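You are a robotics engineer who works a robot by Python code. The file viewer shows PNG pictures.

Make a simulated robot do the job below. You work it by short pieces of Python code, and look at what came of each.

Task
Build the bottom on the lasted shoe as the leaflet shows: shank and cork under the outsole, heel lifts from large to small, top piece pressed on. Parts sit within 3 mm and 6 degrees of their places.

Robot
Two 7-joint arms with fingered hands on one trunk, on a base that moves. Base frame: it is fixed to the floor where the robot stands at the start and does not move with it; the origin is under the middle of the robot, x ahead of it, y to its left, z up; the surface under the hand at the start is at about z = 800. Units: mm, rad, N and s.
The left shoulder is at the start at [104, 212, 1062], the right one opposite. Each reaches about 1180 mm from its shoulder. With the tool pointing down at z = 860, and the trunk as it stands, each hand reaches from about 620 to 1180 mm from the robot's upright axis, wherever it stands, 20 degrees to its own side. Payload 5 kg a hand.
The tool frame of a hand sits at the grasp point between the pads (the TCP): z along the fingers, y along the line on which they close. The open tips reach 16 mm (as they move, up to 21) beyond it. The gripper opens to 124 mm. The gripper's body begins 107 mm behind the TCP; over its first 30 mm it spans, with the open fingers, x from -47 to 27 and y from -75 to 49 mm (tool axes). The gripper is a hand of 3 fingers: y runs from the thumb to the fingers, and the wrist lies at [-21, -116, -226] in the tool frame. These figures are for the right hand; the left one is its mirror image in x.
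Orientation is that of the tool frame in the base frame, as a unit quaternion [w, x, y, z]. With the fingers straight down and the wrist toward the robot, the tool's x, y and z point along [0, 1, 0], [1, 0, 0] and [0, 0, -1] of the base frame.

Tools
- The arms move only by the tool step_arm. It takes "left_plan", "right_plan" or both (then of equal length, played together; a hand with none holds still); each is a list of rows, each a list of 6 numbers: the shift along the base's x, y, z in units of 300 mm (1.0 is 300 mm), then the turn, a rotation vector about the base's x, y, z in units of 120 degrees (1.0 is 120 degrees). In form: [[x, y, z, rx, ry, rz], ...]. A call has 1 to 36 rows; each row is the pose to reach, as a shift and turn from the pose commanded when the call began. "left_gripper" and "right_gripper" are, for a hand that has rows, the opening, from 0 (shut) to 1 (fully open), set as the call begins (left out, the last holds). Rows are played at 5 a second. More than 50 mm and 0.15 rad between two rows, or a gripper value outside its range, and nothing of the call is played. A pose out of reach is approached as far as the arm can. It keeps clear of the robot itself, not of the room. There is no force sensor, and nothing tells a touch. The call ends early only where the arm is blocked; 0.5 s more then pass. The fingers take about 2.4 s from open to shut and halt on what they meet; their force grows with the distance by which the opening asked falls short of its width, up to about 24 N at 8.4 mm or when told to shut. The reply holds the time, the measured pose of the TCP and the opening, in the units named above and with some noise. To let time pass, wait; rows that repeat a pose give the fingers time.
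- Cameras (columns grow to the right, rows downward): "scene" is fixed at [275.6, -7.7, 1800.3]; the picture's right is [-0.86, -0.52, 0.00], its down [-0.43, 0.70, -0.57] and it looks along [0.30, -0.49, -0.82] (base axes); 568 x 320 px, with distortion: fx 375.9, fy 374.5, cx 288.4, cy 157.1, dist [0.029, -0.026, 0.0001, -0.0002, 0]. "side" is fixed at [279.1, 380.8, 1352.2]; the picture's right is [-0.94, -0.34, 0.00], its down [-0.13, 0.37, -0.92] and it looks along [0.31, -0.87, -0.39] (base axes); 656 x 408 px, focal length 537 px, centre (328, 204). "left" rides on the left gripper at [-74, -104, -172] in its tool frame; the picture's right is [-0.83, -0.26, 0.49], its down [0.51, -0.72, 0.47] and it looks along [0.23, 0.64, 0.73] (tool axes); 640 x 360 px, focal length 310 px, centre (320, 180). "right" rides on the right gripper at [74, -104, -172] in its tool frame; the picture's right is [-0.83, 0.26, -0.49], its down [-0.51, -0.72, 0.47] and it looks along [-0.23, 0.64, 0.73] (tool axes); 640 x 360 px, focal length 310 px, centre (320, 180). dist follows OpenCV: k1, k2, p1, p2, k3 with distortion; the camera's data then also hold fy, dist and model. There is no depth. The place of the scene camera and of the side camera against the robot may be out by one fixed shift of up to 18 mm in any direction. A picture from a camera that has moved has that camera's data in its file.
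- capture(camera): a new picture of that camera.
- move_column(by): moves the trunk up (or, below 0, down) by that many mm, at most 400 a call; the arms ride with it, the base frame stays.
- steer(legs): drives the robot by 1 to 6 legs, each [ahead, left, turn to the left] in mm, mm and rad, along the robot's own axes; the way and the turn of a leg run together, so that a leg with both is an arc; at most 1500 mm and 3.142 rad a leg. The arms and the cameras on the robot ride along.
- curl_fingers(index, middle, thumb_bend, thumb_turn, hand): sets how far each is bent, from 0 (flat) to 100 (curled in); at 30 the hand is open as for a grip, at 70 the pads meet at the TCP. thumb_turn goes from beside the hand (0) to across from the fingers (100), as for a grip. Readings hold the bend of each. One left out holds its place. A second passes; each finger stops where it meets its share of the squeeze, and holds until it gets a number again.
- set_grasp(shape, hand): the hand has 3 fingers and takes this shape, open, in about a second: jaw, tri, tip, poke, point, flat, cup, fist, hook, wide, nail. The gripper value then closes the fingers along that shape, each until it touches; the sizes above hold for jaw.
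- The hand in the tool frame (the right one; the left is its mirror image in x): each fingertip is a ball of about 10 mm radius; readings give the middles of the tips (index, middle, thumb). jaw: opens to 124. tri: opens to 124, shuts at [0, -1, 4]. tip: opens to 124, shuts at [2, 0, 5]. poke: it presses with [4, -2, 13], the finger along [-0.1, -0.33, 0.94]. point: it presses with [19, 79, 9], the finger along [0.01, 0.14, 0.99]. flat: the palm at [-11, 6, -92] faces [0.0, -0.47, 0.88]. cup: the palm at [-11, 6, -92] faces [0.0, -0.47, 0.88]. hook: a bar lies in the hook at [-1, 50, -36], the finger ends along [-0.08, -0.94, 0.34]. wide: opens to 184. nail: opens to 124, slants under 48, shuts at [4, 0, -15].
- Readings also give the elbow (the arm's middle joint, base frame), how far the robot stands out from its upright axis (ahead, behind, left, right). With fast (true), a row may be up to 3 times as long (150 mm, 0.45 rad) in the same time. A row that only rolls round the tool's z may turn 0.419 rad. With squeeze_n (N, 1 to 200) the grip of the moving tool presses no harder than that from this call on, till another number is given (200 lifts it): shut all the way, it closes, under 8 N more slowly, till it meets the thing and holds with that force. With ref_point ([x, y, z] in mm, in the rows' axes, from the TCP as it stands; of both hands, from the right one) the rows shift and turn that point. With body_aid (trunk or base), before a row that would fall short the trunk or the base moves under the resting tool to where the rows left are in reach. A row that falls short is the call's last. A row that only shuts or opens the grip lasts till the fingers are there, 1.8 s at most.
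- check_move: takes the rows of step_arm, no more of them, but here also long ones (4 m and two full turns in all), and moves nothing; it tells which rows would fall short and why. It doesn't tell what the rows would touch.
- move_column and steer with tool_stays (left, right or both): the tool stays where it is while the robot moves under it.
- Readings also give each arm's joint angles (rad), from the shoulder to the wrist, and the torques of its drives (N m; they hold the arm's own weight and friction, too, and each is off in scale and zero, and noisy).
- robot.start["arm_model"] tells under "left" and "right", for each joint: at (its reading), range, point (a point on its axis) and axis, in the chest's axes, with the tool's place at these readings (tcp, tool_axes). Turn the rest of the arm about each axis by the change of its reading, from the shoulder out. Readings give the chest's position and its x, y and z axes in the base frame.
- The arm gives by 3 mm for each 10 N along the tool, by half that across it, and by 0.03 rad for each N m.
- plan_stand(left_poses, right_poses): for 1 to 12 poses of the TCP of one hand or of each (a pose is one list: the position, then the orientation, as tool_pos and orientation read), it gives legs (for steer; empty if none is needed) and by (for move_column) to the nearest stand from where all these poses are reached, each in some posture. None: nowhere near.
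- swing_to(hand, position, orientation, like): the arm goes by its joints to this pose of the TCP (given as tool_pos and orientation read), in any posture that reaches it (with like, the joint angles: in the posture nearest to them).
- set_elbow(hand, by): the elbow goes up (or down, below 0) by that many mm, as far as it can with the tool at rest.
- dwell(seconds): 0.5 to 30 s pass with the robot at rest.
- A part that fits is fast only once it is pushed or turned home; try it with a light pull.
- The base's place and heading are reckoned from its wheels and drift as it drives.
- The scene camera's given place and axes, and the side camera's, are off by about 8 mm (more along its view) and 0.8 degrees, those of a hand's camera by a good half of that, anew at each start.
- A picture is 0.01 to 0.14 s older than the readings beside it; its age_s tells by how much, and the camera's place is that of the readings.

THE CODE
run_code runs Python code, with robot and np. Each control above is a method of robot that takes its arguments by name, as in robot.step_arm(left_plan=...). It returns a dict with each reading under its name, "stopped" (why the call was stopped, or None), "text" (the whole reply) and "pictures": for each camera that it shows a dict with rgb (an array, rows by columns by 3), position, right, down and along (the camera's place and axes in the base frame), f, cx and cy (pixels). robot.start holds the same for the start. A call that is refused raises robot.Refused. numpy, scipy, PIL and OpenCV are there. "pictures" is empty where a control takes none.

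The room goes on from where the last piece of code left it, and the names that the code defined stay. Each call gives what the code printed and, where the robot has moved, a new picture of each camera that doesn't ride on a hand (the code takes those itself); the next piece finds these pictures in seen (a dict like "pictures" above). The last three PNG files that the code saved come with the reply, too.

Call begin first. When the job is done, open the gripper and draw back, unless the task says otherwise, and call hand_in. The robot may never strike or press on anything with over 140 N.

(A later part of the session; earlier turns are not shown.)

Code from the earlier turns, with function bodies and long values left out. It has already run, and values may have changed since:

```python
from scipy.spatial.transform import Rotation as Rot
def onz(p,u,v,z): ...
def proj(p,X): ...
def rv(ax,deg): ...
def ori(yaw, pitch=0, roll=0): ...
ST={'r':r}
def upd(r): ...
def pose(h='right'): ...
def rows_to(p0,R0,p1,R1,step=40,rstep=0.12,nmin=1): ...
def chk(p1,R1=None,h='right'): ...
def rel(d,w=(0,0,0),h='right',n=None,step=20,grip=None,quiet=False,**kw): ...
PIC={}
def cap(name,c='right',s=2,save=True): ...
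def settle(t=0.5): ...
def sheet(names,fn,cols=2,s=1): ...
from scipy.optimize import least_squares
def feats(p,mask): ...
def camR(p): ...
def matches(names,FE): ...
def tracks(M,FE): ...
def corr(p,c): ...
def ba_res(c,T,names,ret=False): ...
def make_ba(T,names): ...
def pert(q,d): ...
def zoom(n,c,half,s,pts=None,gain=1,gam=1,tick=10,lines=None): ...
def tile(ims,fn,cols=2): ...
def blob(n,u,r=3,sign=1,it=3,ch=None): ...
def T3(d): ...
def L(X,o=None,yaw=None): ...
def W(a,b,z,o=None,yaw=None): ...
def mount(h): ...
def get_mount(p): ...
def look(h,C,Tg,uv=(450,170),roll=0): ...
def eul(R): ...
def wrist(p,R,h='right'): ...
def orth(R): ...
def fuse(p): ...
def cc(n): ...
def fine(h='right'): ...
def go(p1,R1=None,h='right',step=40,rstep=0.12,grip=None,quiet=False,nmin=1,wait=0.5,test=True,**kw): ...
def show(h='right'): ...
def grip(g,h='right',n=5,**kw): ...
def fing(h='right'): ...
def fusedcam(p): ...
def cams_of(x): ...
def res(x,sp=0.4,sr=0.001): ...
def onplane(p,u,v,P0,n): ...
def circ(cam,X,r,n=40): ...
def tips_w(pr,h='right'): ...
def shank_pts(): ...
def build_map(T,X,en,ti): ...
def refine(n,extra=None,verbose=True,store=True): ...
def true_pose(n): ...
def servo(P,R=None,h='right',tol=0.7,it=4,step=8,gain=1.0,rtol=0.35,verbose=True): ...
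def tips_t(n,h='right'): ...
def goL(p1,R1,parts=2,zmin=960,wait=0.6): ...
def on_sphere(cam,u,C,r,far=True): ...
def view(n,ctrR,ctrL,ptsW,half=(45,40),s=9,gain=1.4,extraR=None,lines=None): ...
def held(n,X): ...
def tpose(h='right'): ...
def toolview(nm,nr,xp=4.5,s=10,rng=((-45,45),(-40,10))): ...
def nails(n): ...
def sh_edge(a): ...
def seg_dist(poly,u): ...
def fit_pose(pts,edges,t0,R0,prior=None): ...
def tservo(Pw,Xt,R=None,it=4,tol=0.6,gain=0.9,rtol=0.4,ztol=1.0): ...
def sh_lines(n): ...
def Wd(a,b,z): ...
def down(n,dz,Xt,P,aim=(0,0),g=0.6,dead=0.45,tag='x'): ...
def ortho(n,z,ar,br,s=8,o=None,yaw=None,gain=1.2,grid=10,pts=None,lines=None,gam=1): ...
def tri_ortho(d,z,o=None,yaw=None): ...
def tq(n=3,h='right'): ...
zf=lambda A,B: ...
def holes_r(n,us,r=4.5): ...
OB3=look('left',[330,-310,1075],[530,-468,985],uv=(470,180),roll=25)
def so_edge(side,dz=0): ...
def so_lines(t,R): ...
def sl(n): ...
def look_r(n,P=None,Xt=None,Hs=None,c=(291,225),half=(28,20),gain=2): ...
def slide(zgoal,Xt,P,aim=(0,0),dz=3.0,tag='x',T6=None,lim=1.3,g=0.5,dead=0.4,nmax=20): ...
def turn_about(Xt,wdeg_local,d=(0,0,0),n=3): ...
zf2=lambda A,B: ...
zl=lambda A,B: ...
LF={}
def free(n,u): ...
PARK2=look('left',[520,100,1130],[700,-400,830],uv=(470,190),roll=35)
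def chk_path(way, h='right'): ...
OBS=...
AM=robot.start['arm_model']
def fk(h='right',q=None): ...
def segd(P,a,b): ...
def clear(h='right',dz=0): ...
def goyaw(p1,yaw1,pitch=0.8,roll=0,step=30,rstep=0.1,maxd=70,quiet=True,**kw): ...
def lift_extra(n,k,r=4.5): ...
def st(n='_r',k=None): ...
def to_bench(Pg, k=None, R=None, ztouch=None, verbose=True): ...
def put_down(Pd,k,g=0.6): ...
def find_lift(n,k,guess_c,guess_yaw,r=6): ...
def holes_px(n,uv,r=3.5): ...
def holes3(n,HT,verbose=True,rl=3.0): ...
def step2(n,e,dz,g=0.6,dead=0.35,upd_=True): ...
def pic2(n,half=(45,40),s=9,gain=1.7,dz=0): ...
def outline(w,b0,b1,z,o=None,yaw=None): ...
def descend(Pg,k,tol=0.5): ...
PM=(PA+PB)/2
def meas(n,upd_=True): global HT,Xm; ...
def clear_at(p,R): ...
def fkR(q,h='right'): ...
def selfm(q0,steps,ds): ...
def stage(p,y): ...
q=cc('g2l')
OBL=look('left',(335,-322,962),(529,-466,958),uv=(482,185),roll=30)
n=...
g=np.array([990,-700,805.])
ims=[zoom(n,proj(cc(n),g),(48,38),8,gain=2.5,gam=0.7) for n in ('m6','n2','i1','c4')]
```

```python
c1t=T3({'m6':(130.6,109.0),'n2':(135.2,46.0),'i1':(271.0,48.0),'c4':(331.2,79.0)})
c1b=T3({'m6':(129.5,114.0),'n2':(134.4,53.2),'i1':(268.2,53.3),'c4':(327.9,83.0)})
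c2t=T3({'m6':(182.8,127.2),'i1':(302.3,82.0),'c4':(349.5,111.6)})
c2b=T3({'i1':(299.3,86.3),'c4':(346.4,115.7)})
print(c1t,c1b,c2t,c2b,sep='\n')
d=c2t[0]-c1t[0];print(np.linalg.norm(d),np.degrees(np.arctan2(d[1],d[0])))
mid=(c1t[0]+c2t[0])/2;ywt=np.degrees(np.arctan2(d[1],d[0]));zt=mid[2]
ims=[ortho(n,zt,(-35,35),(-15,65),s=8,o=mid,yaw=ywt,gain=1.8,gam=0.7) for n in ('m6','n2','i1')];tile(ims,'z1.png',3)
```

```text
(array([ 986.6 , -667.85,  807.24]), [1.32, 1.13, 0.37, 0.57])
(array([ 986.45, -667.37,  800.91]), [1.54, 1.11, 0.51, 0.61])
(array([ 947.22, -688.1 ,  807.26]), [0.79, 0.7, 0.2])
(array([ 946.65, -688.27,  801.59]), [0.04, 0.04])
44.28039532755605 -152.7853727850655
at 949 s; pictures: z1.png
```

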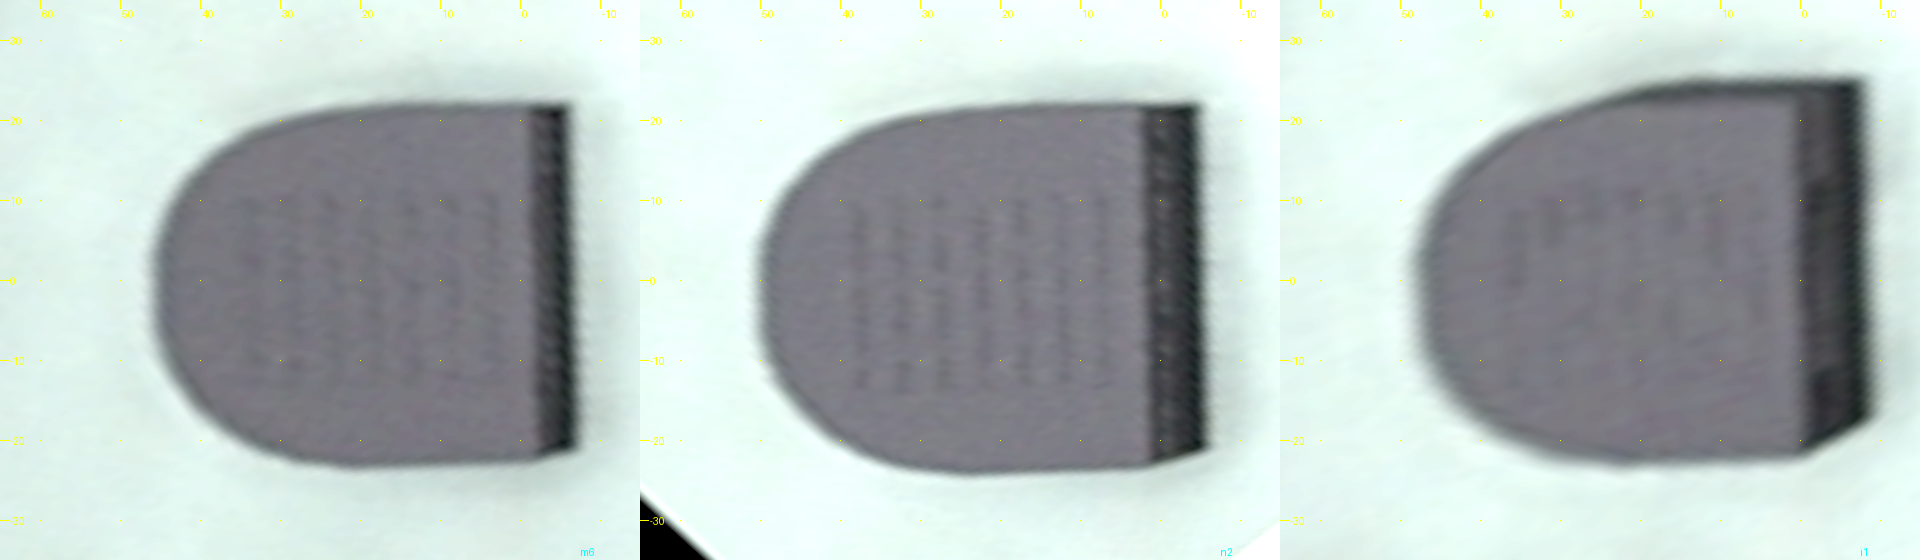

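```python
LF['top']=dict(yaw=-152.0);LF['top']['c']=W(0,22.3,807.2,mid,-152.0);ct=LF['top']['c'];print(ct)
print('leaf2 base',onz(cc('m6'),279,125,800),onz(cc('m6'),125,17.5,800),'wall',onz(cc('m6'),36,41,800),onz(cc('c4'),295,22,800),onz(cc('c4'),425,78,800))
print({k_:(v.min(0),v.max(0)) for k_,v in OBS.items()})
for y in (28,0,-20,-40,-62):
    Pq=np.r_[ct[:2],816];print(y,clear_at(Pq,ori(y,1)))
    t=robot.check_move(right_plan=[list(map(float,np.r_[(p-fine()[0])/300,Rot.from_matrix(ori(yy,1)@fine()[1].T).as_rotvec()/np.radians(120)])) for p,yy in ((np.array([800,-640,1000.]),y),(np.array([800,-640,860.]),y),(Pq+[0,0,40],y),(Pq,y))])['text'];print('   ',t[:420].replace('\n',' | '))
```

```text
[ 977.38 -697.66  807.2 ]
leaf2 base [ 891.36 -781.62  800.  ] [1081.24 -749.83  800.  ] wall [1081.39 -662.04  800.  ] [1070.85 -627.1   800.  ] [1103.13 -847.97  800.  ]
{'leaflet': (array([ 794.92, -590.85,  806.62]), array([1009.87, -153.37, 1064.89])), 'leaflet2': (array([  894.11, -1067.93,   803.33]), array([1095.87, -770.97, 1066.  ])), 'last': (array([ 498.31, -670.41,  942.  ]), array([ 596.79, -430.14,  982.5 ]))}
28 {'wrist': (72, 'leaflet2'), 'hand': (16, 'leaflet2'), 'cam': (107, 'leaflet2')}
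    right hand would fall short: row 3, 4 (row 3: the arm is stretched; short by 42.0 mm and 0.0 rad; no clear posture reaches the last pose from here; it does with the base 100.0 mm ahead and 0.0 to the left and the trunk moved by -150.0; with body_aid the robot looks for a place from which the rows are in reach) | right fingertips at the last pose, as now bent (base frame): [[1009.0, -668.0, 812.0], [1020.0, -689.0, 812.
0 {'wrist': (102, 'leaflet2'), 'hand': (28, 'leaflet2'), 'cam': (68, 'leaflet')}
    every row is in reach | right fingertips at the last pose, as now bent (base frame): [[1020.0, -686.0, 812.0], [1020.0, -710.0, 812.0], [935.0, -698.0, 811.0]]
-20 {'wrist': (96, 'leaflet'), 'hand': (30, 'leaflet2'), 'cam': (31, 'leaflet')}
    every row is in reach | right fingertips at the last pose, as now bent (base frame): [[1021.0, -701.0, 812.0], [1013.0, -724.0, 812.0], [937.0, -684.0, 811.0]]
-40 {'wrist': (63, 'leaflet'), 'hand': (27, 'leaflet2'), 'cam': (-5, 'leaflet')}
    every row is in reach | right fingertips at the last pose, as now bent (base frame): [[1017.0, -716.0, 812.0], [1002.0, -734.0, 812.0], [945.0, -671.0, 811.0]]
-62 {'wrist': (25, 'leaflet'), 'hand': (22, 'leaflet2'), 'cam': (-22, 'leaflet')}
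    every row is in reach | right fingertips at the last pose, as now bent (base frame): [[1008.0, -730.0, 812.0], [987.0, -741.0, 812.0], [957.0, -660.0, 811.0]]
at 949 s; pictures: scene, side
```

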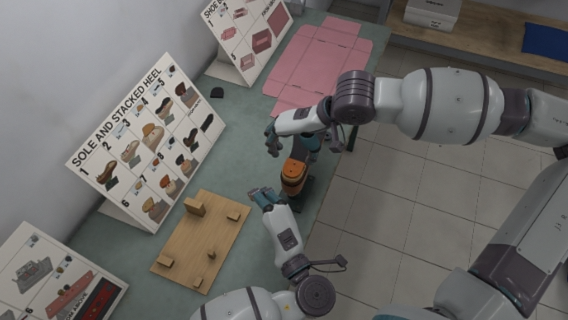

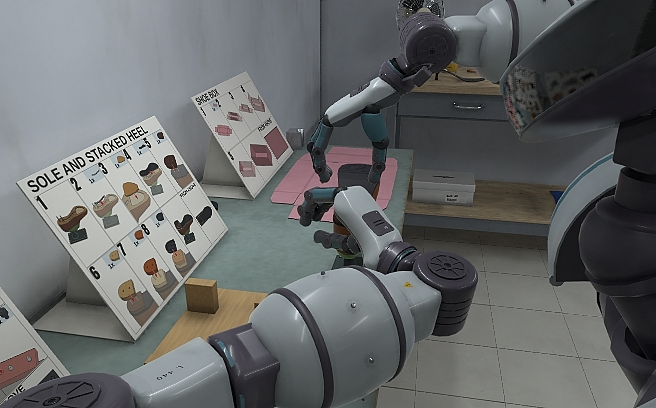

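```python
def ik(p,R,q0,h='right',dch=(0,0,0)):
    r=ST['r'];Pc,Rc=fkR(r[h+'_joint angles']);Rt=pose(h)[1];K=Rc.T@Rt
    lo,hi=np.array(AM[h]['range']).T
    f=lambda q:np.r_[(fkR(q)[0][7]+dch-p)/100,3*Rot.from_matrix(fkR(q)[1]@K@R.T).as_rotvec(),0.002*(q-q0)]
    s=least_squares(f,np.clip(q0,lo+.02,hi-.02),bounds=(lo+.01,hi-.01));return s.x,np.abs(s.fun[:6]).max()
def armclear(q,dch=(0,0,0)):
    J=fkR(q)[0]+dch;el,wr=J[3],J[5]
    parts={'upper':(J[1],el,70),'fore':(el,el+(wr-el)*0.8,75),'wrist':(wr,J[6],60)}
    return {k:min((round(segd(P,a,b)-r_)) for o,P in OBS.items()) for k,(a,b,r_) in parts.items()},el
print(ST['r']['chest position'],fk()[1])
for dch in ((0,0,0),(0,-150,0),(0,-250,0),(50,-200,0)):
  for y in (-15,0,10,28):
    q,er=ik(np.r_[ct[:2],816],ori(y,1),np.array([-0.2,2.25,0.3,0.8,1.9,-0.9,0.3]),dch=np.array(dch))
    print(dch,y,round(er,3),q,armclear(q,np.array(dch)))
```

```text
[83.6, 0.1, 1094.5] [  99.72 -211.6  1082.66]
(0, 0, 0) -15 0.0 [-0.72  2.35  0.73  0.65  2.26 -0.65 -0.06] ({'upper': 102, 'fore': 39, 'wrist': 69}, array([ 451.15, -534.5 , 1132.41]))
(0, 0, 0) 0 0.0 [-0.84  2.37  0.93  0.44  2.46 -0.8  -0.56] ({'upper': 71, 'fore': 19, 'wrist': 55}, array([ 464.76, -522.74, 1096.06]))
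(0, 0, 0) 10 0.032 [-0.94  2.48  0.89  0.16  2.74 -0.99 -0.89] ({'upper': 18, 'fore': 2, 'wrist': 50}, array([ 494.13, -483.94, 1060.04]))
(0, 0, 0) 28 0.196 [-0.94  2.46  0.92  0.16  2.83 -1.11 -1.21] ({'upper': 21, 'fore': -2, 'wrist': 56}, array([ 489.68, -490.24, 1059.68]))
(0, -150, 0) -15 0.0 [-0.49  2.43  0.47  1.09  1.96 -0.49  0.52] ({'upper': 170, 'fore': 88, 'wrist': 69}, array([ 450.4 , -661.28, 1214.77]))
(0, -150, 0) 0 0.0 [-0.59  2.34  0.7   1.01  2.13 -0.55 -0.  ] ({'upper': 147, 'fore': 76, 'wrist': 55}, array([ 437.73, -688.93, 1176.71]))
(0, -150, 0) 10 0.0 [-0.66  2.32  0.84  0.94  2.26 -0.63 -0.33] ({'upper': 129, 'fore': 68, 'wrist': 45}, array([ 437.28, -695.42, 1152.39]))
(0, -150, 0) 28 0.0 [-0.79  2.35  1.02  0.73  2.47 -0.86 -0.85] ({'upper': 88, 'fore': 50, 'wrist': 25}, array([ 455.26, -681.95, 1117.37]))
(0, -250, 0) -15 0.0 [-0.42  2.55  0.39  1.24  1.81 -0.45  0.85] ({'upper': 197, 'fore': 114, 'wrist': 69}, array([ 469.19, -716.15, 1252.76]))
(0, -250, 0) 0 0.0 [-0.49  2.44  0.57  1.19  1.98 -0.46  0.33] ({'upper': 187, 'fore': 110, 'wrist': 55}, array([ 453.88, -755.93, 1217.49]))
(0, -250, 0) 10 0.0 [-0.57  2.38  0.73  1.14  2.1  -0.53 -0.03] ({'upper': 176, 'fore': 106, 'wrist': 45}, array([ 447.48, -775.03, 1187.84]))
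(0, -250, 0) 28 0.0 [-0.7   2.35  0.96  1.    2.33 -0.71 -0.6 ] ({'upper': 150, 'fore': 99, 'wrist': 25}, array([ 451.64, -781.81, 1144.76]))
(50, -200, 0) -15 0.0 [-0.34  2.42  0.36  1.36  1.67 -0.44  0.89] ({'upper': 192, 'fore': 118, 'wrist': 69}, array([ 473.88, -717.19, 1260.93]))
(50, -200, 0) 0 0.0 [-0.41  2.32  0.51  1.31  1.92 -0.44  0.32] ({'upper': 181, 'fore': 114, 'wrist': 55}, array([ 457.67, -750.12, 1226.92]))
(50, -200, 0) 10 0.0 [-0.49  2.25  0.68  1.26  2.07 -0.51 -0.05] ({'upper': 169, 'fore': 108, 'wrist': 45}, array([ 449.73, -768.73, 1195.33]))
(50, -200, 0) 28 0.0 [-0.64  2.22  0.91  1.12  2.31 -0.7  -0.63] ({'upper': 144, 'fore': 102, 'wrist': 25}, array([ 453.76, -776.  , 1153.42]))
at 949 s; pictures: none, as the robot has not moved
```

```python
goL(*OB3,parts=1);goL(*PARK2,parts=3)
rel([0,0,20],step=12,quiet=True);grip(0.62,n=2)
goyaw([800,-640,1040],-15,pitch=1.0);show()
goyaw([820,-655,890],-15,pitch=1.0);print(clear(),ST['r']['right_elbow'])
goyaw([890,-675,880],-15,pitch=1.0,step=15);print(clear(),ST['r']['right_elbow'])
cap('t0');cap('t0d','side');show()
```

```text
left t 950.6 pos [ 531.59 -339.94 1013.15] yaw,roll,pitch [-27.96  -2.49  41.87] open 11.9 q [ 2.06 -0.04 -1.45  2.21  0.12 -1.77  1.46] elb [574.3, 158.8, 1019.3]
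left t 954.5 pos [ 675.24  -30.5  1058.26] yaw,roll,pitch [-65.44   7.66  34.34] open 11.9 q [ 2.36  0.94 -1.52  2.16  1.43 -0.43  0.18] elb [408.6, 576.0, 1132.8]
right t 959.5 pos [ 803.54 -639.87 1040.56] yaw,roll,pitch [-14.96  -0.16   1.03] open 78.5 q [ 0.17  2.09  0.35  1.44  1.79 -0.85  0.43] elb [240.2, -621.2, 1288.7]
{'upper': (283, 'last'), 'fore': (86, 'last'), 'wrist': (103, 'last'), 'hand': (86, 'leaflet'), 'cam': (135, 'last')} [276.2, -626.6, 1247.5]
{'upper': (221, 'last'), 'fore': (89, 'last'), 'wrist': (145, 'leaflet'), 'hand': (65, 'leaflet'), 'cam': (143, 'leaflet')} [346.7, -600.1, 1221.0]
right t 963.6 pos [ 887.11 -676.27  879.27] yaw,roll,pitch [-14.96  -0.38   0.92] open 78.5 q [-0.31  2.16  0.5   1.17  1.91 -0.61  0.3 ] elb [346.7, -600.1, 1221.0]
at 964 s; pictures: scene, side, t0.png, t0d.png
```

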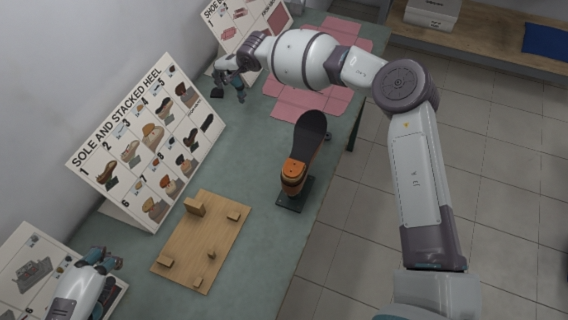

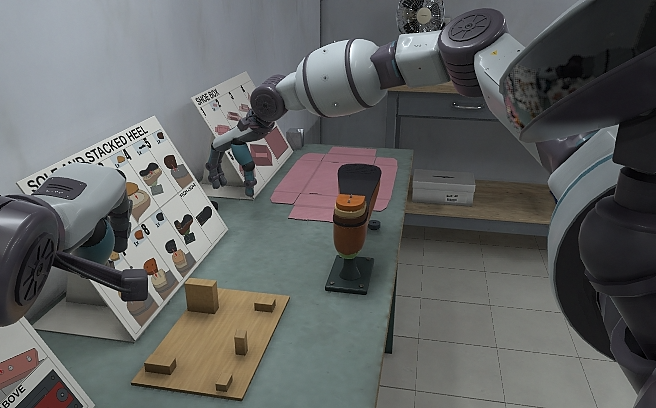

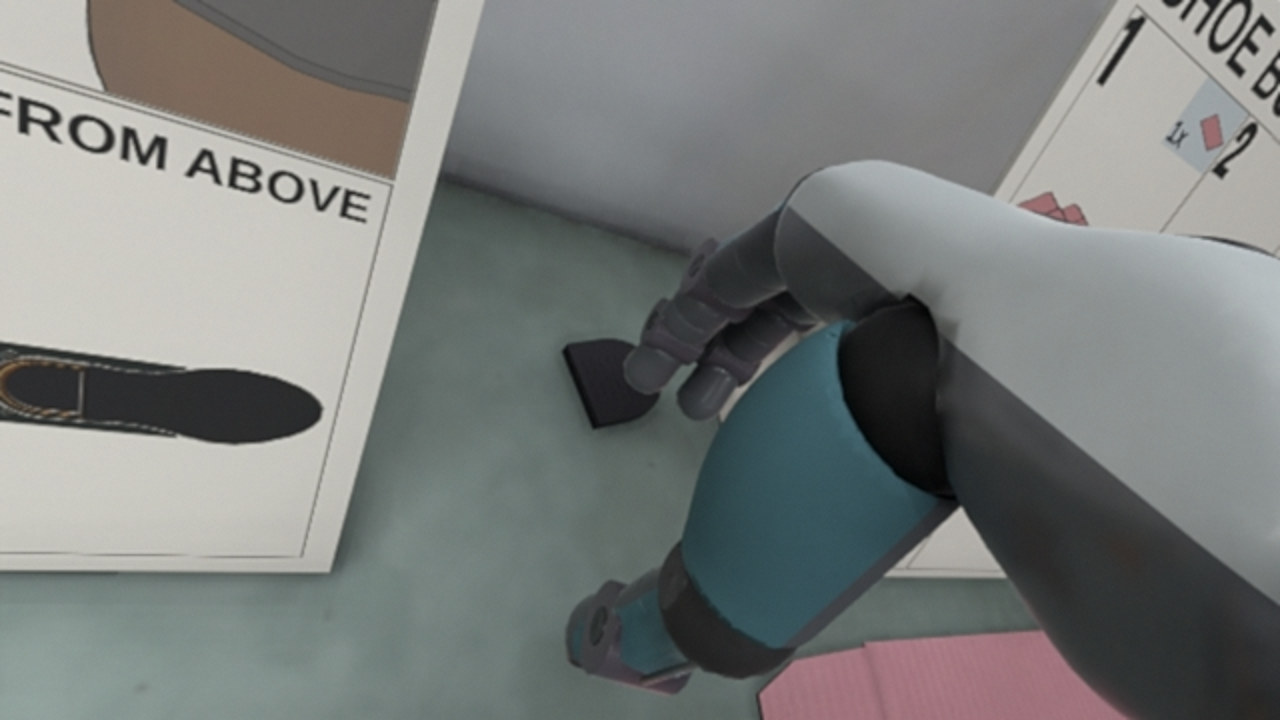

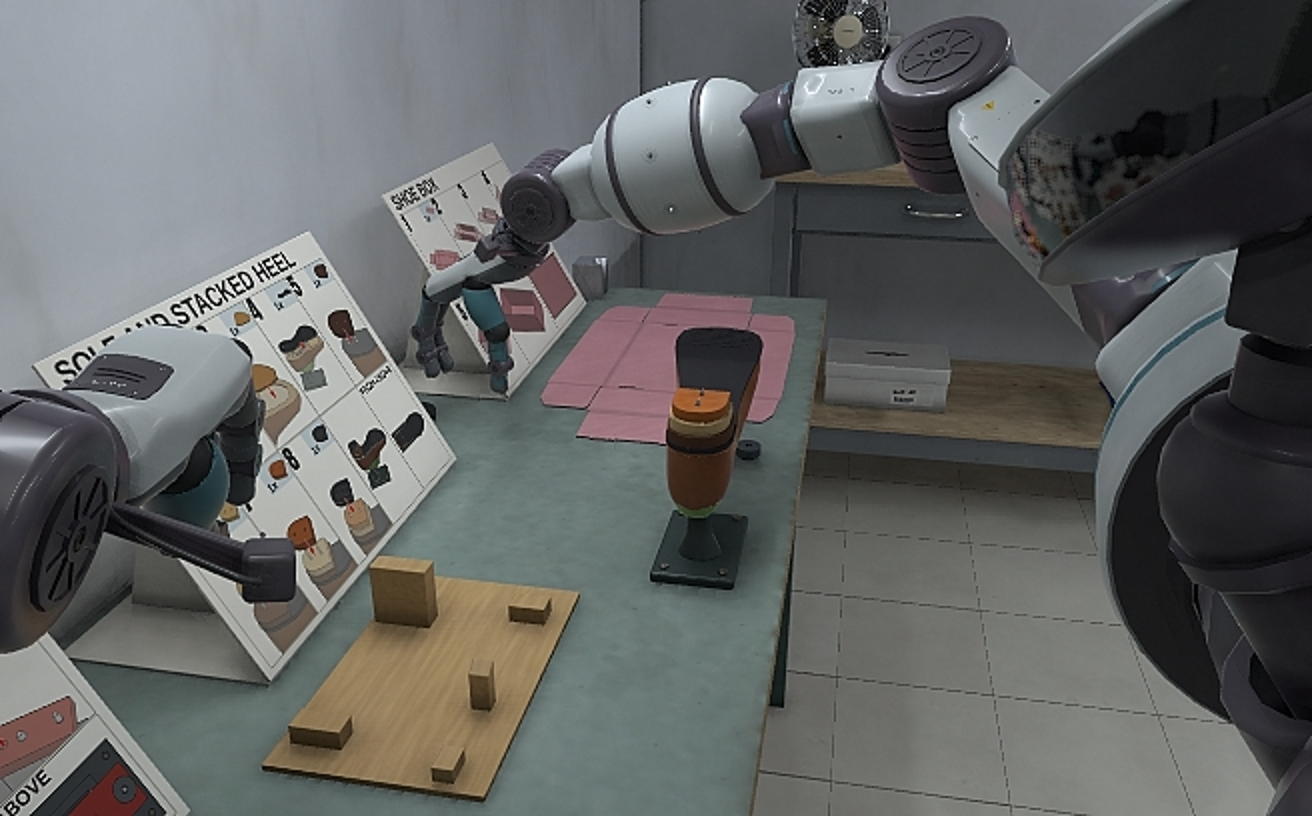

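```python
def top_ol(z=None): 
    T=LF['top'];return outline(22.3,-22.3,25.5,T['c'][2] if z is None else z,T['c'],T['yaw'])
refine('t0');ydir=ori(-15,0)[:,1];Pg=np.r_[ct[:2],816.8]-4*ydir
upd(robot.set_elbow(hand='right',by=30));settle(0.5)
goyaw(Pg+[-30,8,50],-15,pitch=1.0,step=12);print(clear(),ST['r']['right_elbow'])
goyaw(Pg+[0,0,36],-15,pitch=1.0,step=8);print(clear(),clear(dz=-36),ST['r']['right_elbow'])
cap('t1');refine('t1');cap('t1d','side');show()
tile([zoom(n,proj(cc(n),ct),(50,45),8,lines=[proj(cc(n),top_ol())],gain=1.8,gam=0.8) for n in('t0','t1')],'z1.png',2)
```

```text
t0 n 16 d [ 1.18 -0.28 -0.35] [-0.07  0.02  0.08] res 2.56 -> 0.99
{'upper': (174, 'last'), 'fore': (89, 'last'), 'wrist': (109, 'leaflet'), 'hand': (37, 'leaflet2'), 'cam': (92, 'leaflet')} [415.7, -553.1, 1203.1]
{'upper': (133, 'last'), 'fore': (72, 'last'), 'wrist': (88, 'leaflet2'), 'hand': (28, 'leaflet2'), 'cam': (63, 'leaflet')} {'upper': (133, 'last'), 'fore': (56, 'last'), 'wrist': (73, 'leaflet2'), 'hand': (30, 'leaflet2'), 'cam': (45, 'leaflet')} [444.8, -533.7, 1168.5]
t1 n 1 d [0.14 0.32 0.21] [ 0.01 -0.    0.  ] res 2.13 -> 0.03
right t 969.0 pos [ 974.06 -696.14  855.03] yaw,roll,pitch [-14.94   0.09   1.09] open 78.5 q [-0.62  2.36  0.6   0.69  2.34 -0.65 -0.06] elb [444.8, -533.7, 1168.5]
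at 969 s; pictures: scene, side, t1.png, t1d.png, z1.png
```

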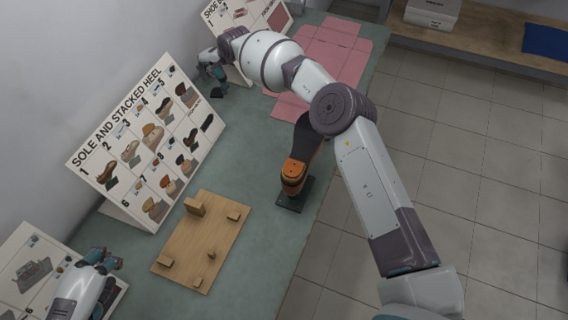

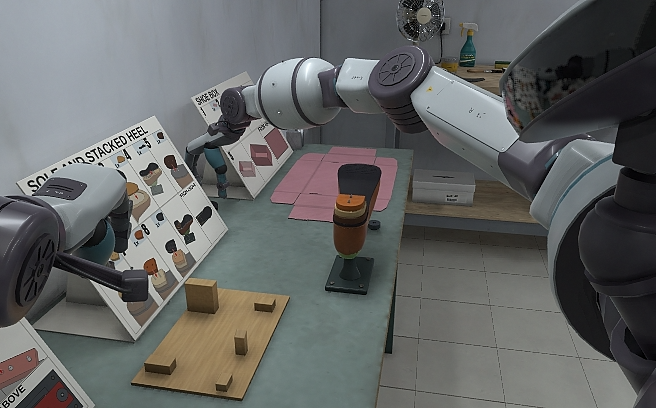

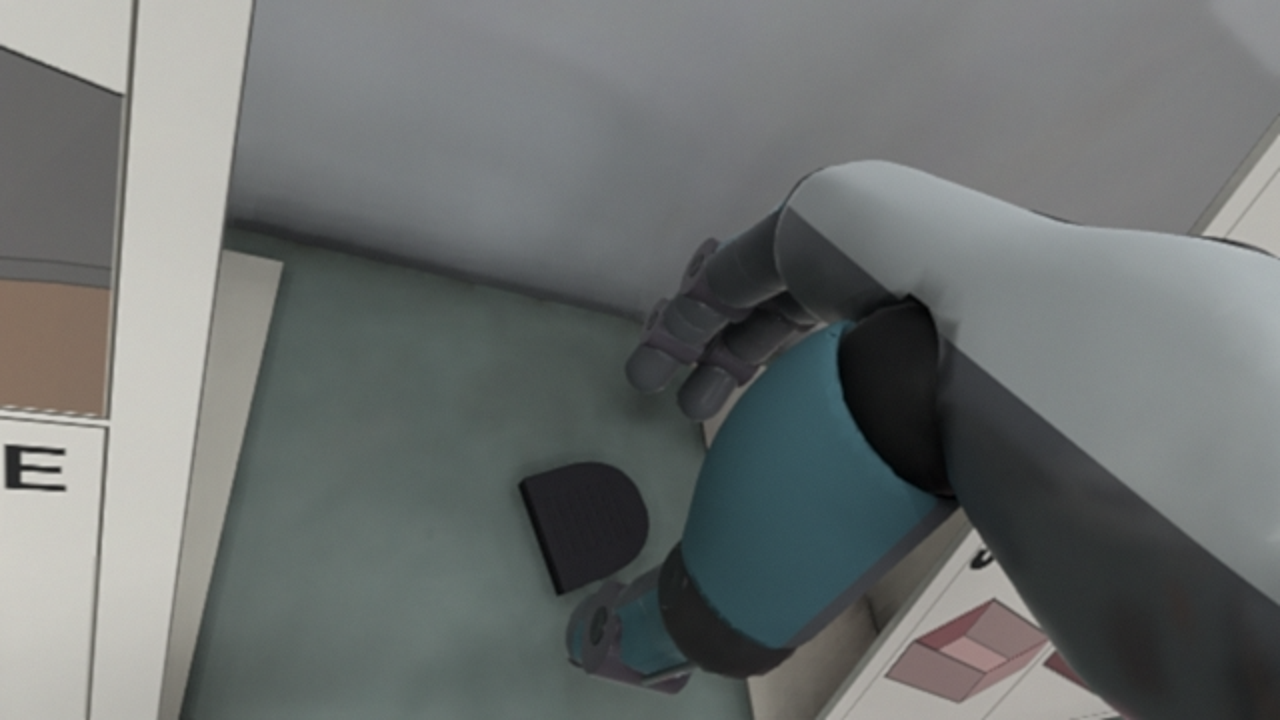

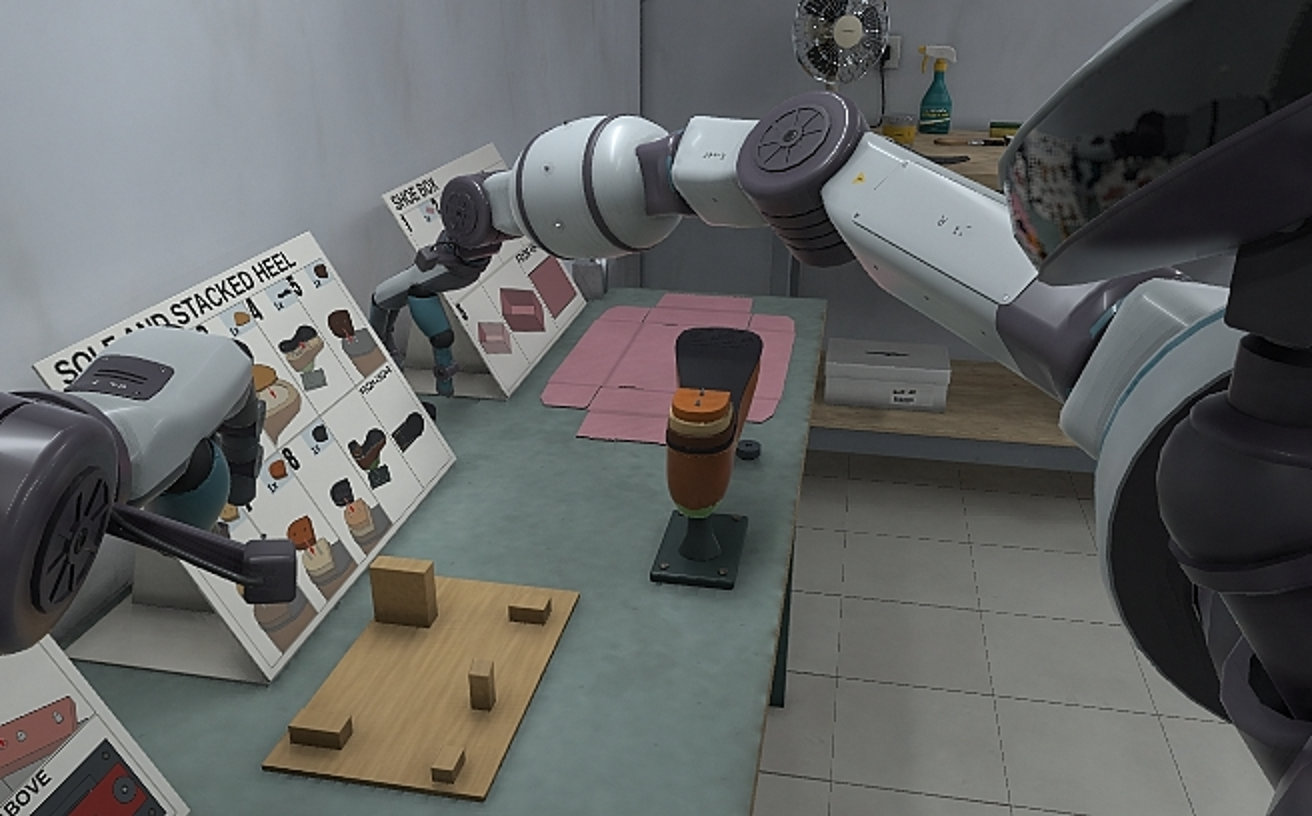

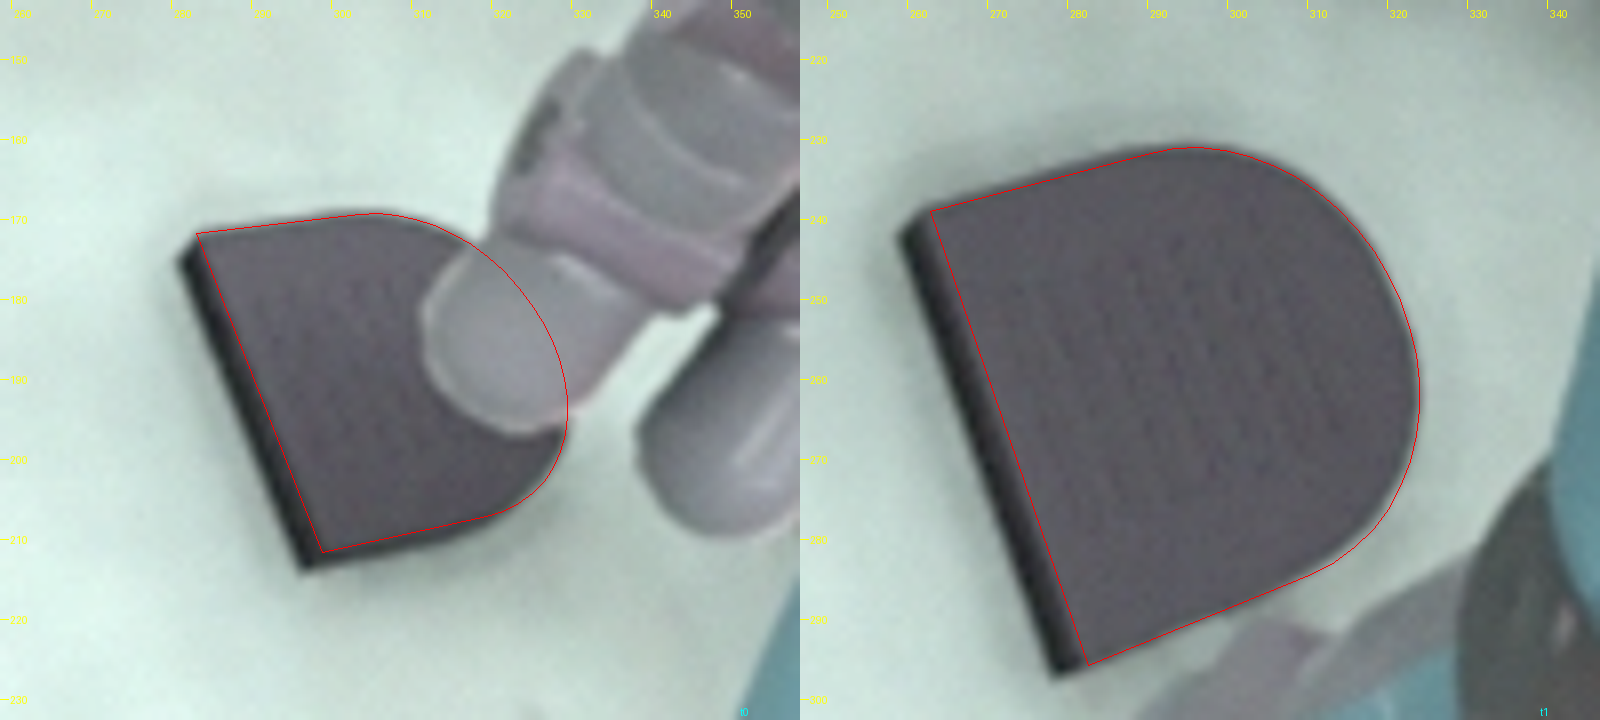

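```python
t,R=fine();rel(Pg+[0,0,14]-t,step=5,quiet=True);settle(0.5);print(clear())
t,R=fine();rel(Pg+[0,0,5]-t,step=3,quiet=True);settle(0.5);T0=tq(3);print(T0)
for i in range(5):
    t,R=fine();d=Pg-t;print(-d,(tq(2)-T0)[[1,3,4,5,6]])
    if d[2]>-0.5:break
    rel([0.5*d[0],0.5*d[1],max(-2,d[2])],quiet=True);settle(0.5)
cap('t2');print(clear());fing()
```

```text
{'upper': (121, 'last'), 'fore': (54, 'last'), 'wrist': (78, 'leaflet2'), 'hand': (30, 'leaflet2'), 'cam': (50, 'leaflet')}
[45.85  6.76  6.93 -7.14  0.37  1.61  0.13]
[1.07 0.2  5.81] [-0.27 -1.01 -0.02 -0.07 -0.04]
[ 1.5  -0.52  3.19] [-0.73 -0.44 -0.01 -0.1   0.  ]
[-0.42  1.14  1.56] [-0.28  0.17  0.14  0.15 -0.23]
[-0.89 -0.22 -0.3 ] [ 0.13 -0.19  0.05 -0.11 -0.09]
{'upper': (115, 'last'), 'fore': (45, 'last'), 'wrist': (73, 'leaflet2'), 'hand': (30, 'leaflet2'), 'cam': (44, 'leaflet')}
open 78.5 bend [45.0, 45.0, 44.0, 100.0] tips [[12.2, 47.2, 4.9], [-12.1, 48.1, 5.1], [0.2, -48.4, 3.9]]
at 979 s; pictures: scene, side, t2.png
```

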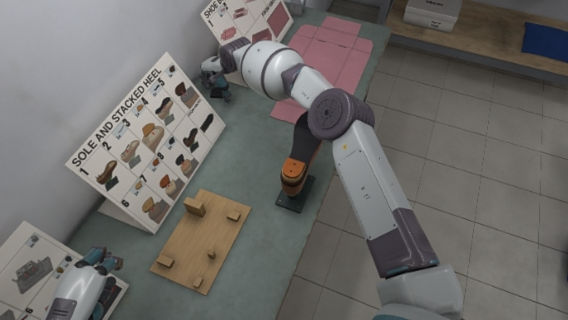

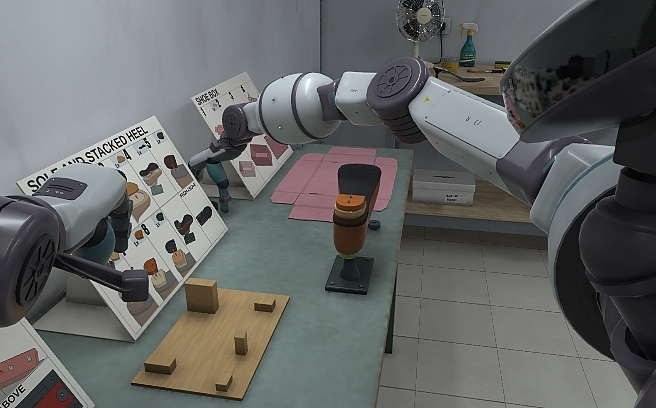

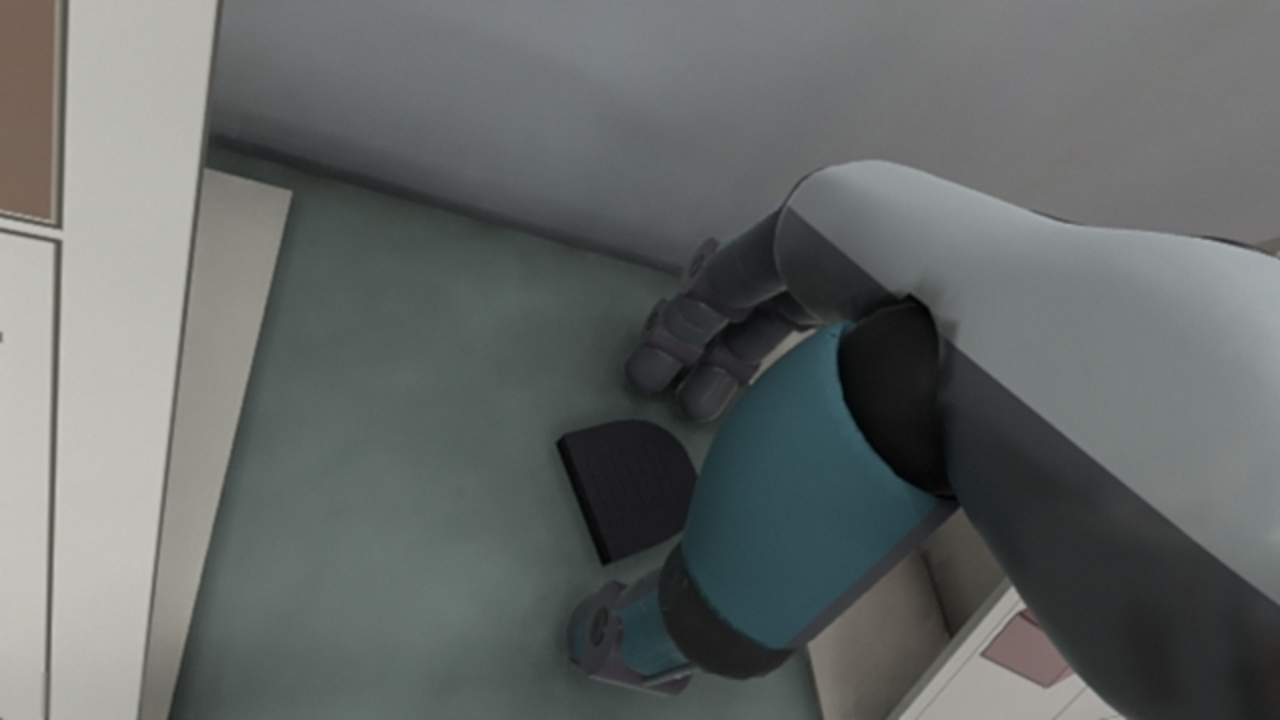

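```python
rel(-35*ydir+[0,0,0.6],step=3,quiet=True);settle(0.5)
t,R=fine();print(t,(tq(2)-T0)[[1,3,4,5,6]]);cap('t3');fing()
```

```text
[ 937.2  -687.14  818.87] [ 3.62  0.15 -0.15  0.17 -0.01]
open 79.3 bend [45.0, 45.0, 44.0, 99.0] tips [[12.0, 48.1, 5.0], [-11.5, 49.3, 5.5], [0.2, -48.4, 3.9]]
at 983 s; pictures: scene, side, t3.png
```

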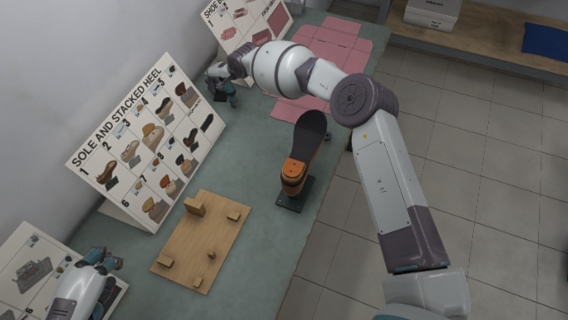

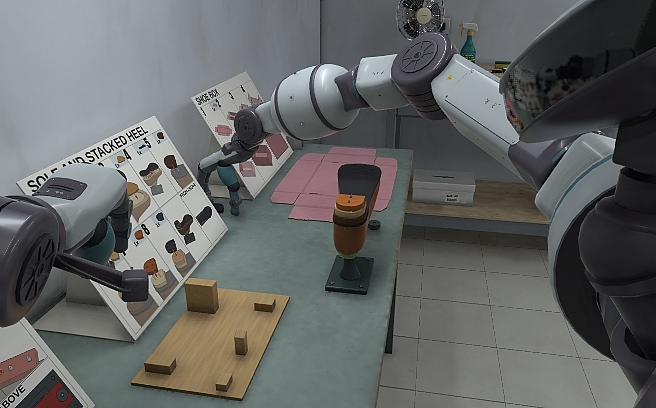

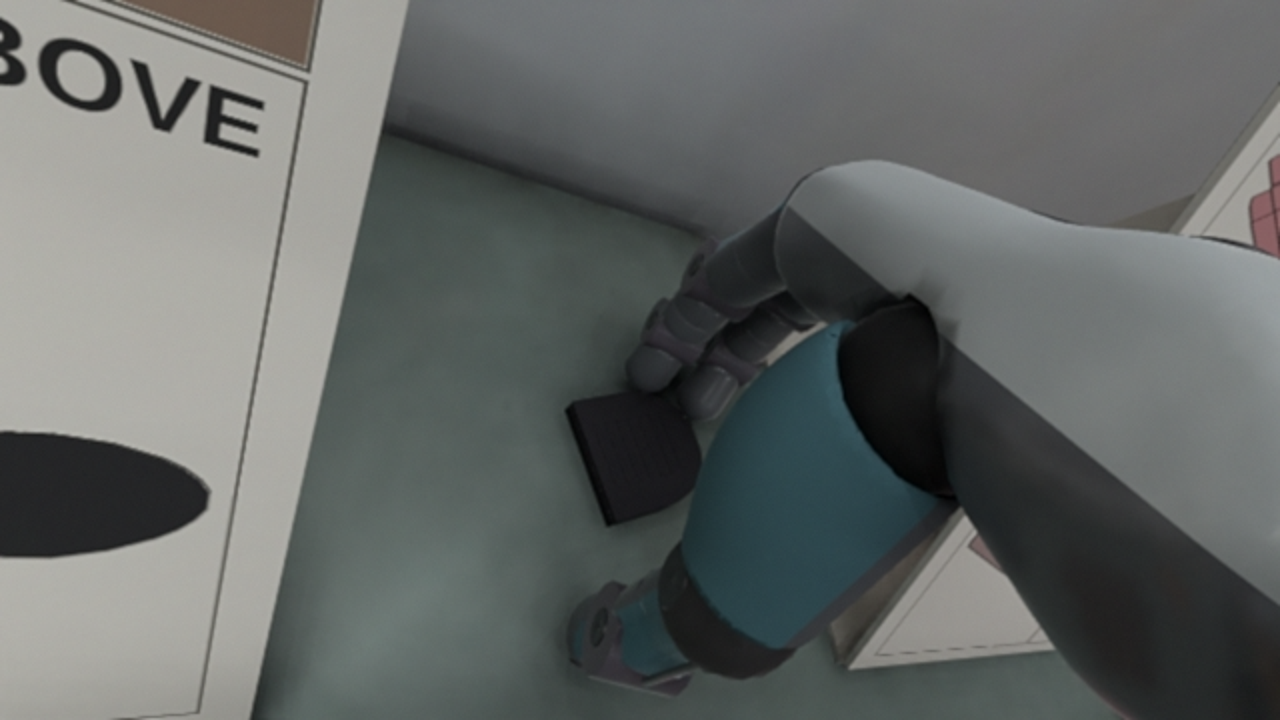

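```python
goal=np.array([792,-638,817.3]);ims=[]
for i in range(5):
    t,R=fine();d=goal-t;n_=5-i
    rel([d[0]/n_,d[1]/n_,0.8*d[2]],step=3,quiet=True);settle(0.5);m='t4_%d'%i;cap(m,save=False);c_=clear()
    print(fine()[0],(tq(1)-T0)[[4,5]],{a:b[0] for a,b in c_.items()});ims.append(zoom(m,(320,225),(60,50),3,gain=1.8))
    if c_['fore'][0]<28: upd(robot.set_elbow(hand='right',by=30));settle(0.5)
tile(ims,'z1.png',5);cap('t5')
```

```text
[ 908.64 -677.32  816.37] [-0.29 -0.19] {'upper': 188, 'fore': 54, 'wrist': 102, 'hand': 52, 'cam': 95}
[ 879.83 -667.59  816.76] [-0.1  -0.42] {'upper': 218, 'fore': 51, 'wrist': 116, 'hand': 47, 'cam': 118}
[ 851.39 -659.07  817.27] [-0.2  -0.17] {'upper': 248, 'fore': 43, 'wrist': 88, 'hand': 47, 'cam': 123}
[ 821.84 -646.81  816.89] [-0.33 -0.15] {'upper': 277, 'fore': 36, 'wrist': 60, 'hand': 51, 'cam': 95}
[ 791.92 -637.7   816.45] [-0.12 -0.88] {'upper': 302, 'fore': 36, 'wrist': 35, 'hand': 50, 'cam': 69}
at 998 s; pictures: scene, side, z1.png, t5.png
```

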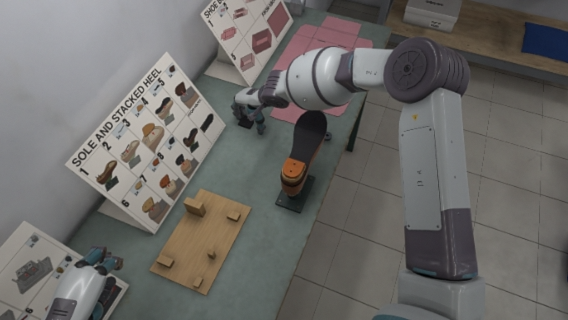

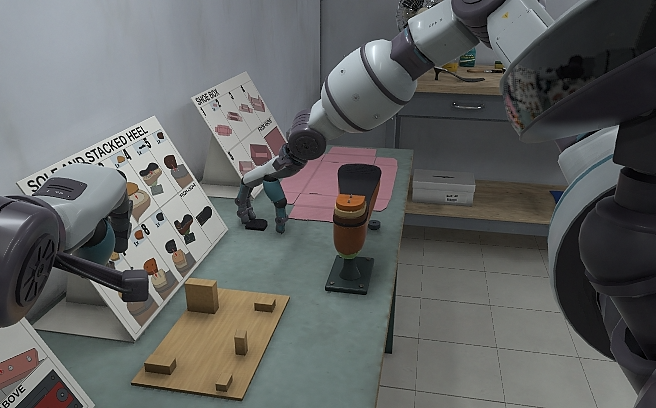

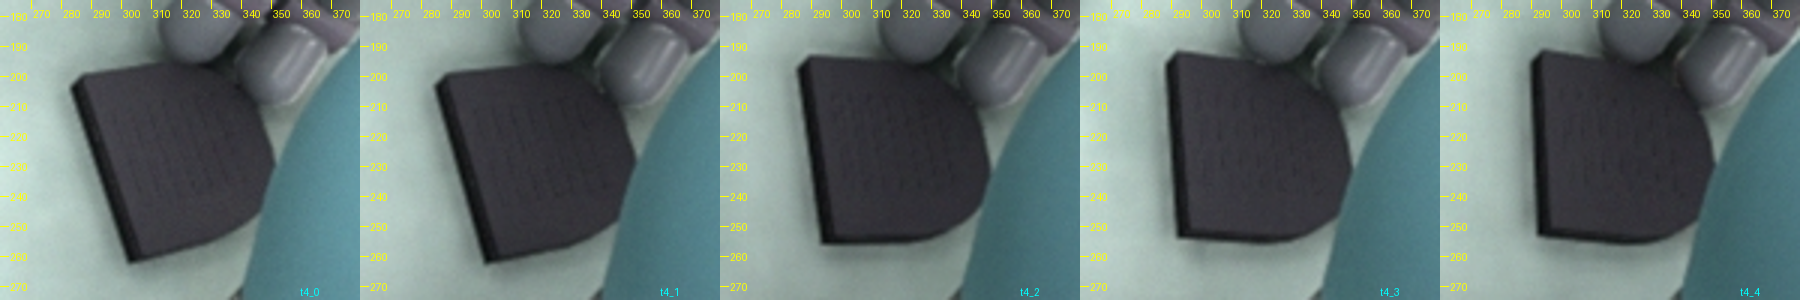

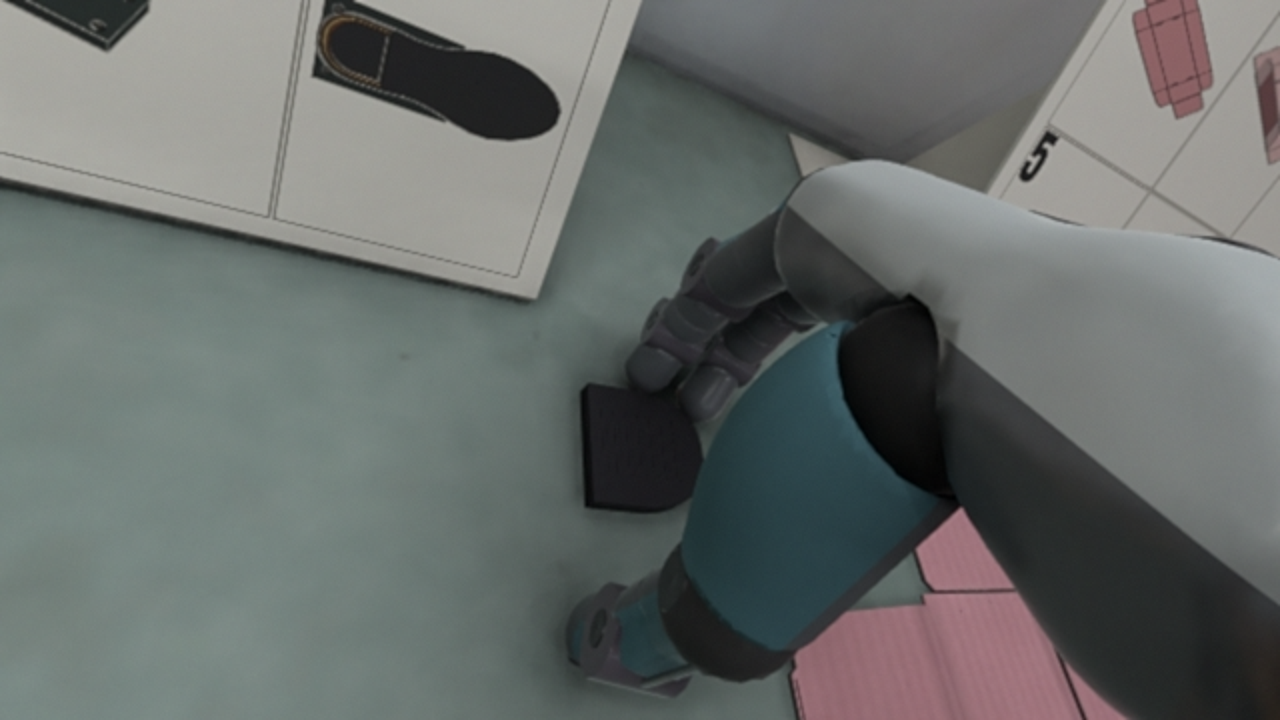

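```python
rel(6*ydir+[0,0,2],step=3,quiet=True);rel([0,0,10],step=4,quiet=True);rel([-5,-12,22],step=8,quiet=True);settle(0.5)
cap('t6');refine('t6')
from scipy.ndimage import map_coordinates,gaussian_filter
from scipy.spatial import ConvexHull
TW,TB0,TB1,TH=22.3,-22.3,25.5,7.0
def top_pts(w=None,b0=None,b1=None,n=10):
    w=TW if w is None else w;b0=TB0 if b0 is None else b0;b1=TB1 if b1 is None else b1;cb=b1-w
    P=[(w,b) for b in np.linspace(b0,cb,n,endpoint=False)]+[(w*np.cos(t),cb+w*np.sin(t)) for t in np.linspace(0,np.pi,3*n,endpoint=False)]+[(-w,b) for b in np.linspace(cb,b0,n,endpoint=False)]+[(a,b0) for a in np.linspace(-w,w,2*n,endpoint=False)]
    return np.array(P)
def top_world(c,R,dims=(None,None,None),th=None):
    P=top_pts(*dims);th=TH if th is None else th
    return np.r_[np.c_[P,0*P[:,0]],np.c_[P,0*P[:,0]-th]]@R.T+c
def sil_obs(n,c,R,rng=4,dark=70,mincon=18):
    X=top_world(c,R);uv=proj(cc(n),X);H=ConvexHull(uv);eq=H.equations;g=gaussian_filter(PIC[n]['rgb'].astype(float).mean(2),0.6);obs=[]
    for i,u in enumerate(uv):
        d=eq[:,:2]@u+eq[:,2];j=d.argmax()
        if d[j]<-0.05: continue
        nr=eq[j,:2];s=np.arange(-rng,rng+0.01,0.25);v=map_coordinates(g,[u[1]+s*nr[1],u[0]+s*nr[0]],order=1)
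        gr=np.gradient(v);m=gr[2:-2].argmax()+2;lo,hi=v[max(m-6,0)],v[min(m+6,len(v)-1)]
        if lo>dark or hi-lo<mincon: continue
        w=np.clip(gr[max(m-4,0):m+5],0,None);so=(w*s[max(m-4,0):m+5]).sum()/w.sum();obs.append((i,u+so*nr,nr))
    return obs
def fit_top(names,c,yaw,free='xyr',R0=None,it=3,rng=4,verbose=True,**kw):
    c=np.array(c,float);R=rv([0,0,1],yaw) if R0 is None else R0
    for _ in range(it):
        O={n:sil_obs(n,c,R,rng,**kw) for n in names}
        def unpack(p): return c+p[:3]*[1,1,'z' in free],Rot.from_rotvec(np.radians(p[3:6]*['t' in free,'t' in free,1])).as_matrix()@R
        def rs(p):
            X=top_world(*unpack(p));out=[]
            for n in names:
                uv=proj(cc(n),X);out+=[(uv[i]-u)@nr for i,u,nr in O[n]]
            return np.r_[out,1e-2*p]
        s=least_squares(rs,np.zeros(6),loss='cauchy',f_scale=0.5);c,R=unpack(s.x);rng=max(2.5,rng*0.6)
    yaw=np.degrees(np.arctan2(R[1,0],R[0,0]))
    if verbose: print('top',c,'yaw',round(yaw,2),'normal',R[:,2].round(3),'n',[len(O[n]) for n in names],'res',np.median(np.abs(s.fun[:-6])).round(2))
    return c,yaw,R,O
def show_top(n,c,R,O=None,half=(50,45),s=8,gain=1.8):
    X=top_world(c,R);N=len(X)//2;uv=proj(cc(n),X)
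    return zoom(n,uv.mean(0),half,s,lines=[np.r_[uv[:N],uv[:1]],np.r_[uv[N:],uv[N:N+1]]],pts=[[(-99,-99)],[(-99,-99)],[o[1] for o in O[n]]] if O and O[n] else None,gain=gain,gam=0.8)
refine('t5');k1=onz(cc('t5'),294.5,192,807.2);k2=onz(cc('t5'),295.5,252.5,807.2);d=k2-k1;y_=np.degrees(np.arctan2(d[1],d[0]));c_=W(0,22.3,807.2,(k1+k2)/2,y_);print(c_,y_)
c_,y_,R_,O=fit_top(['t6'],c_,y_);LF['top']=dict(c=c_,yaw=y_);show_top('t6',c_,R_,O).save('z1.png')
```

```text
t6 n 13 d [-0.28 -0.57 -0.45] [ 0.01  0.04 -0.03] res 1.89 -> 1.09
t5 n 4 d [ 0.4  -0.51  0.24] [-0.07 -0.01  0.05] res 1.33 -> 0.65
[ 808.86 -641.    807.2 ] -174.25327522867065
top [ 810.43 -640.79  807.2 ] yaw -172.53 normal [0. 0. 1.] n [72] res 0.3
at 1002 s; pictures: scene, side, t6.png, z1.png
```

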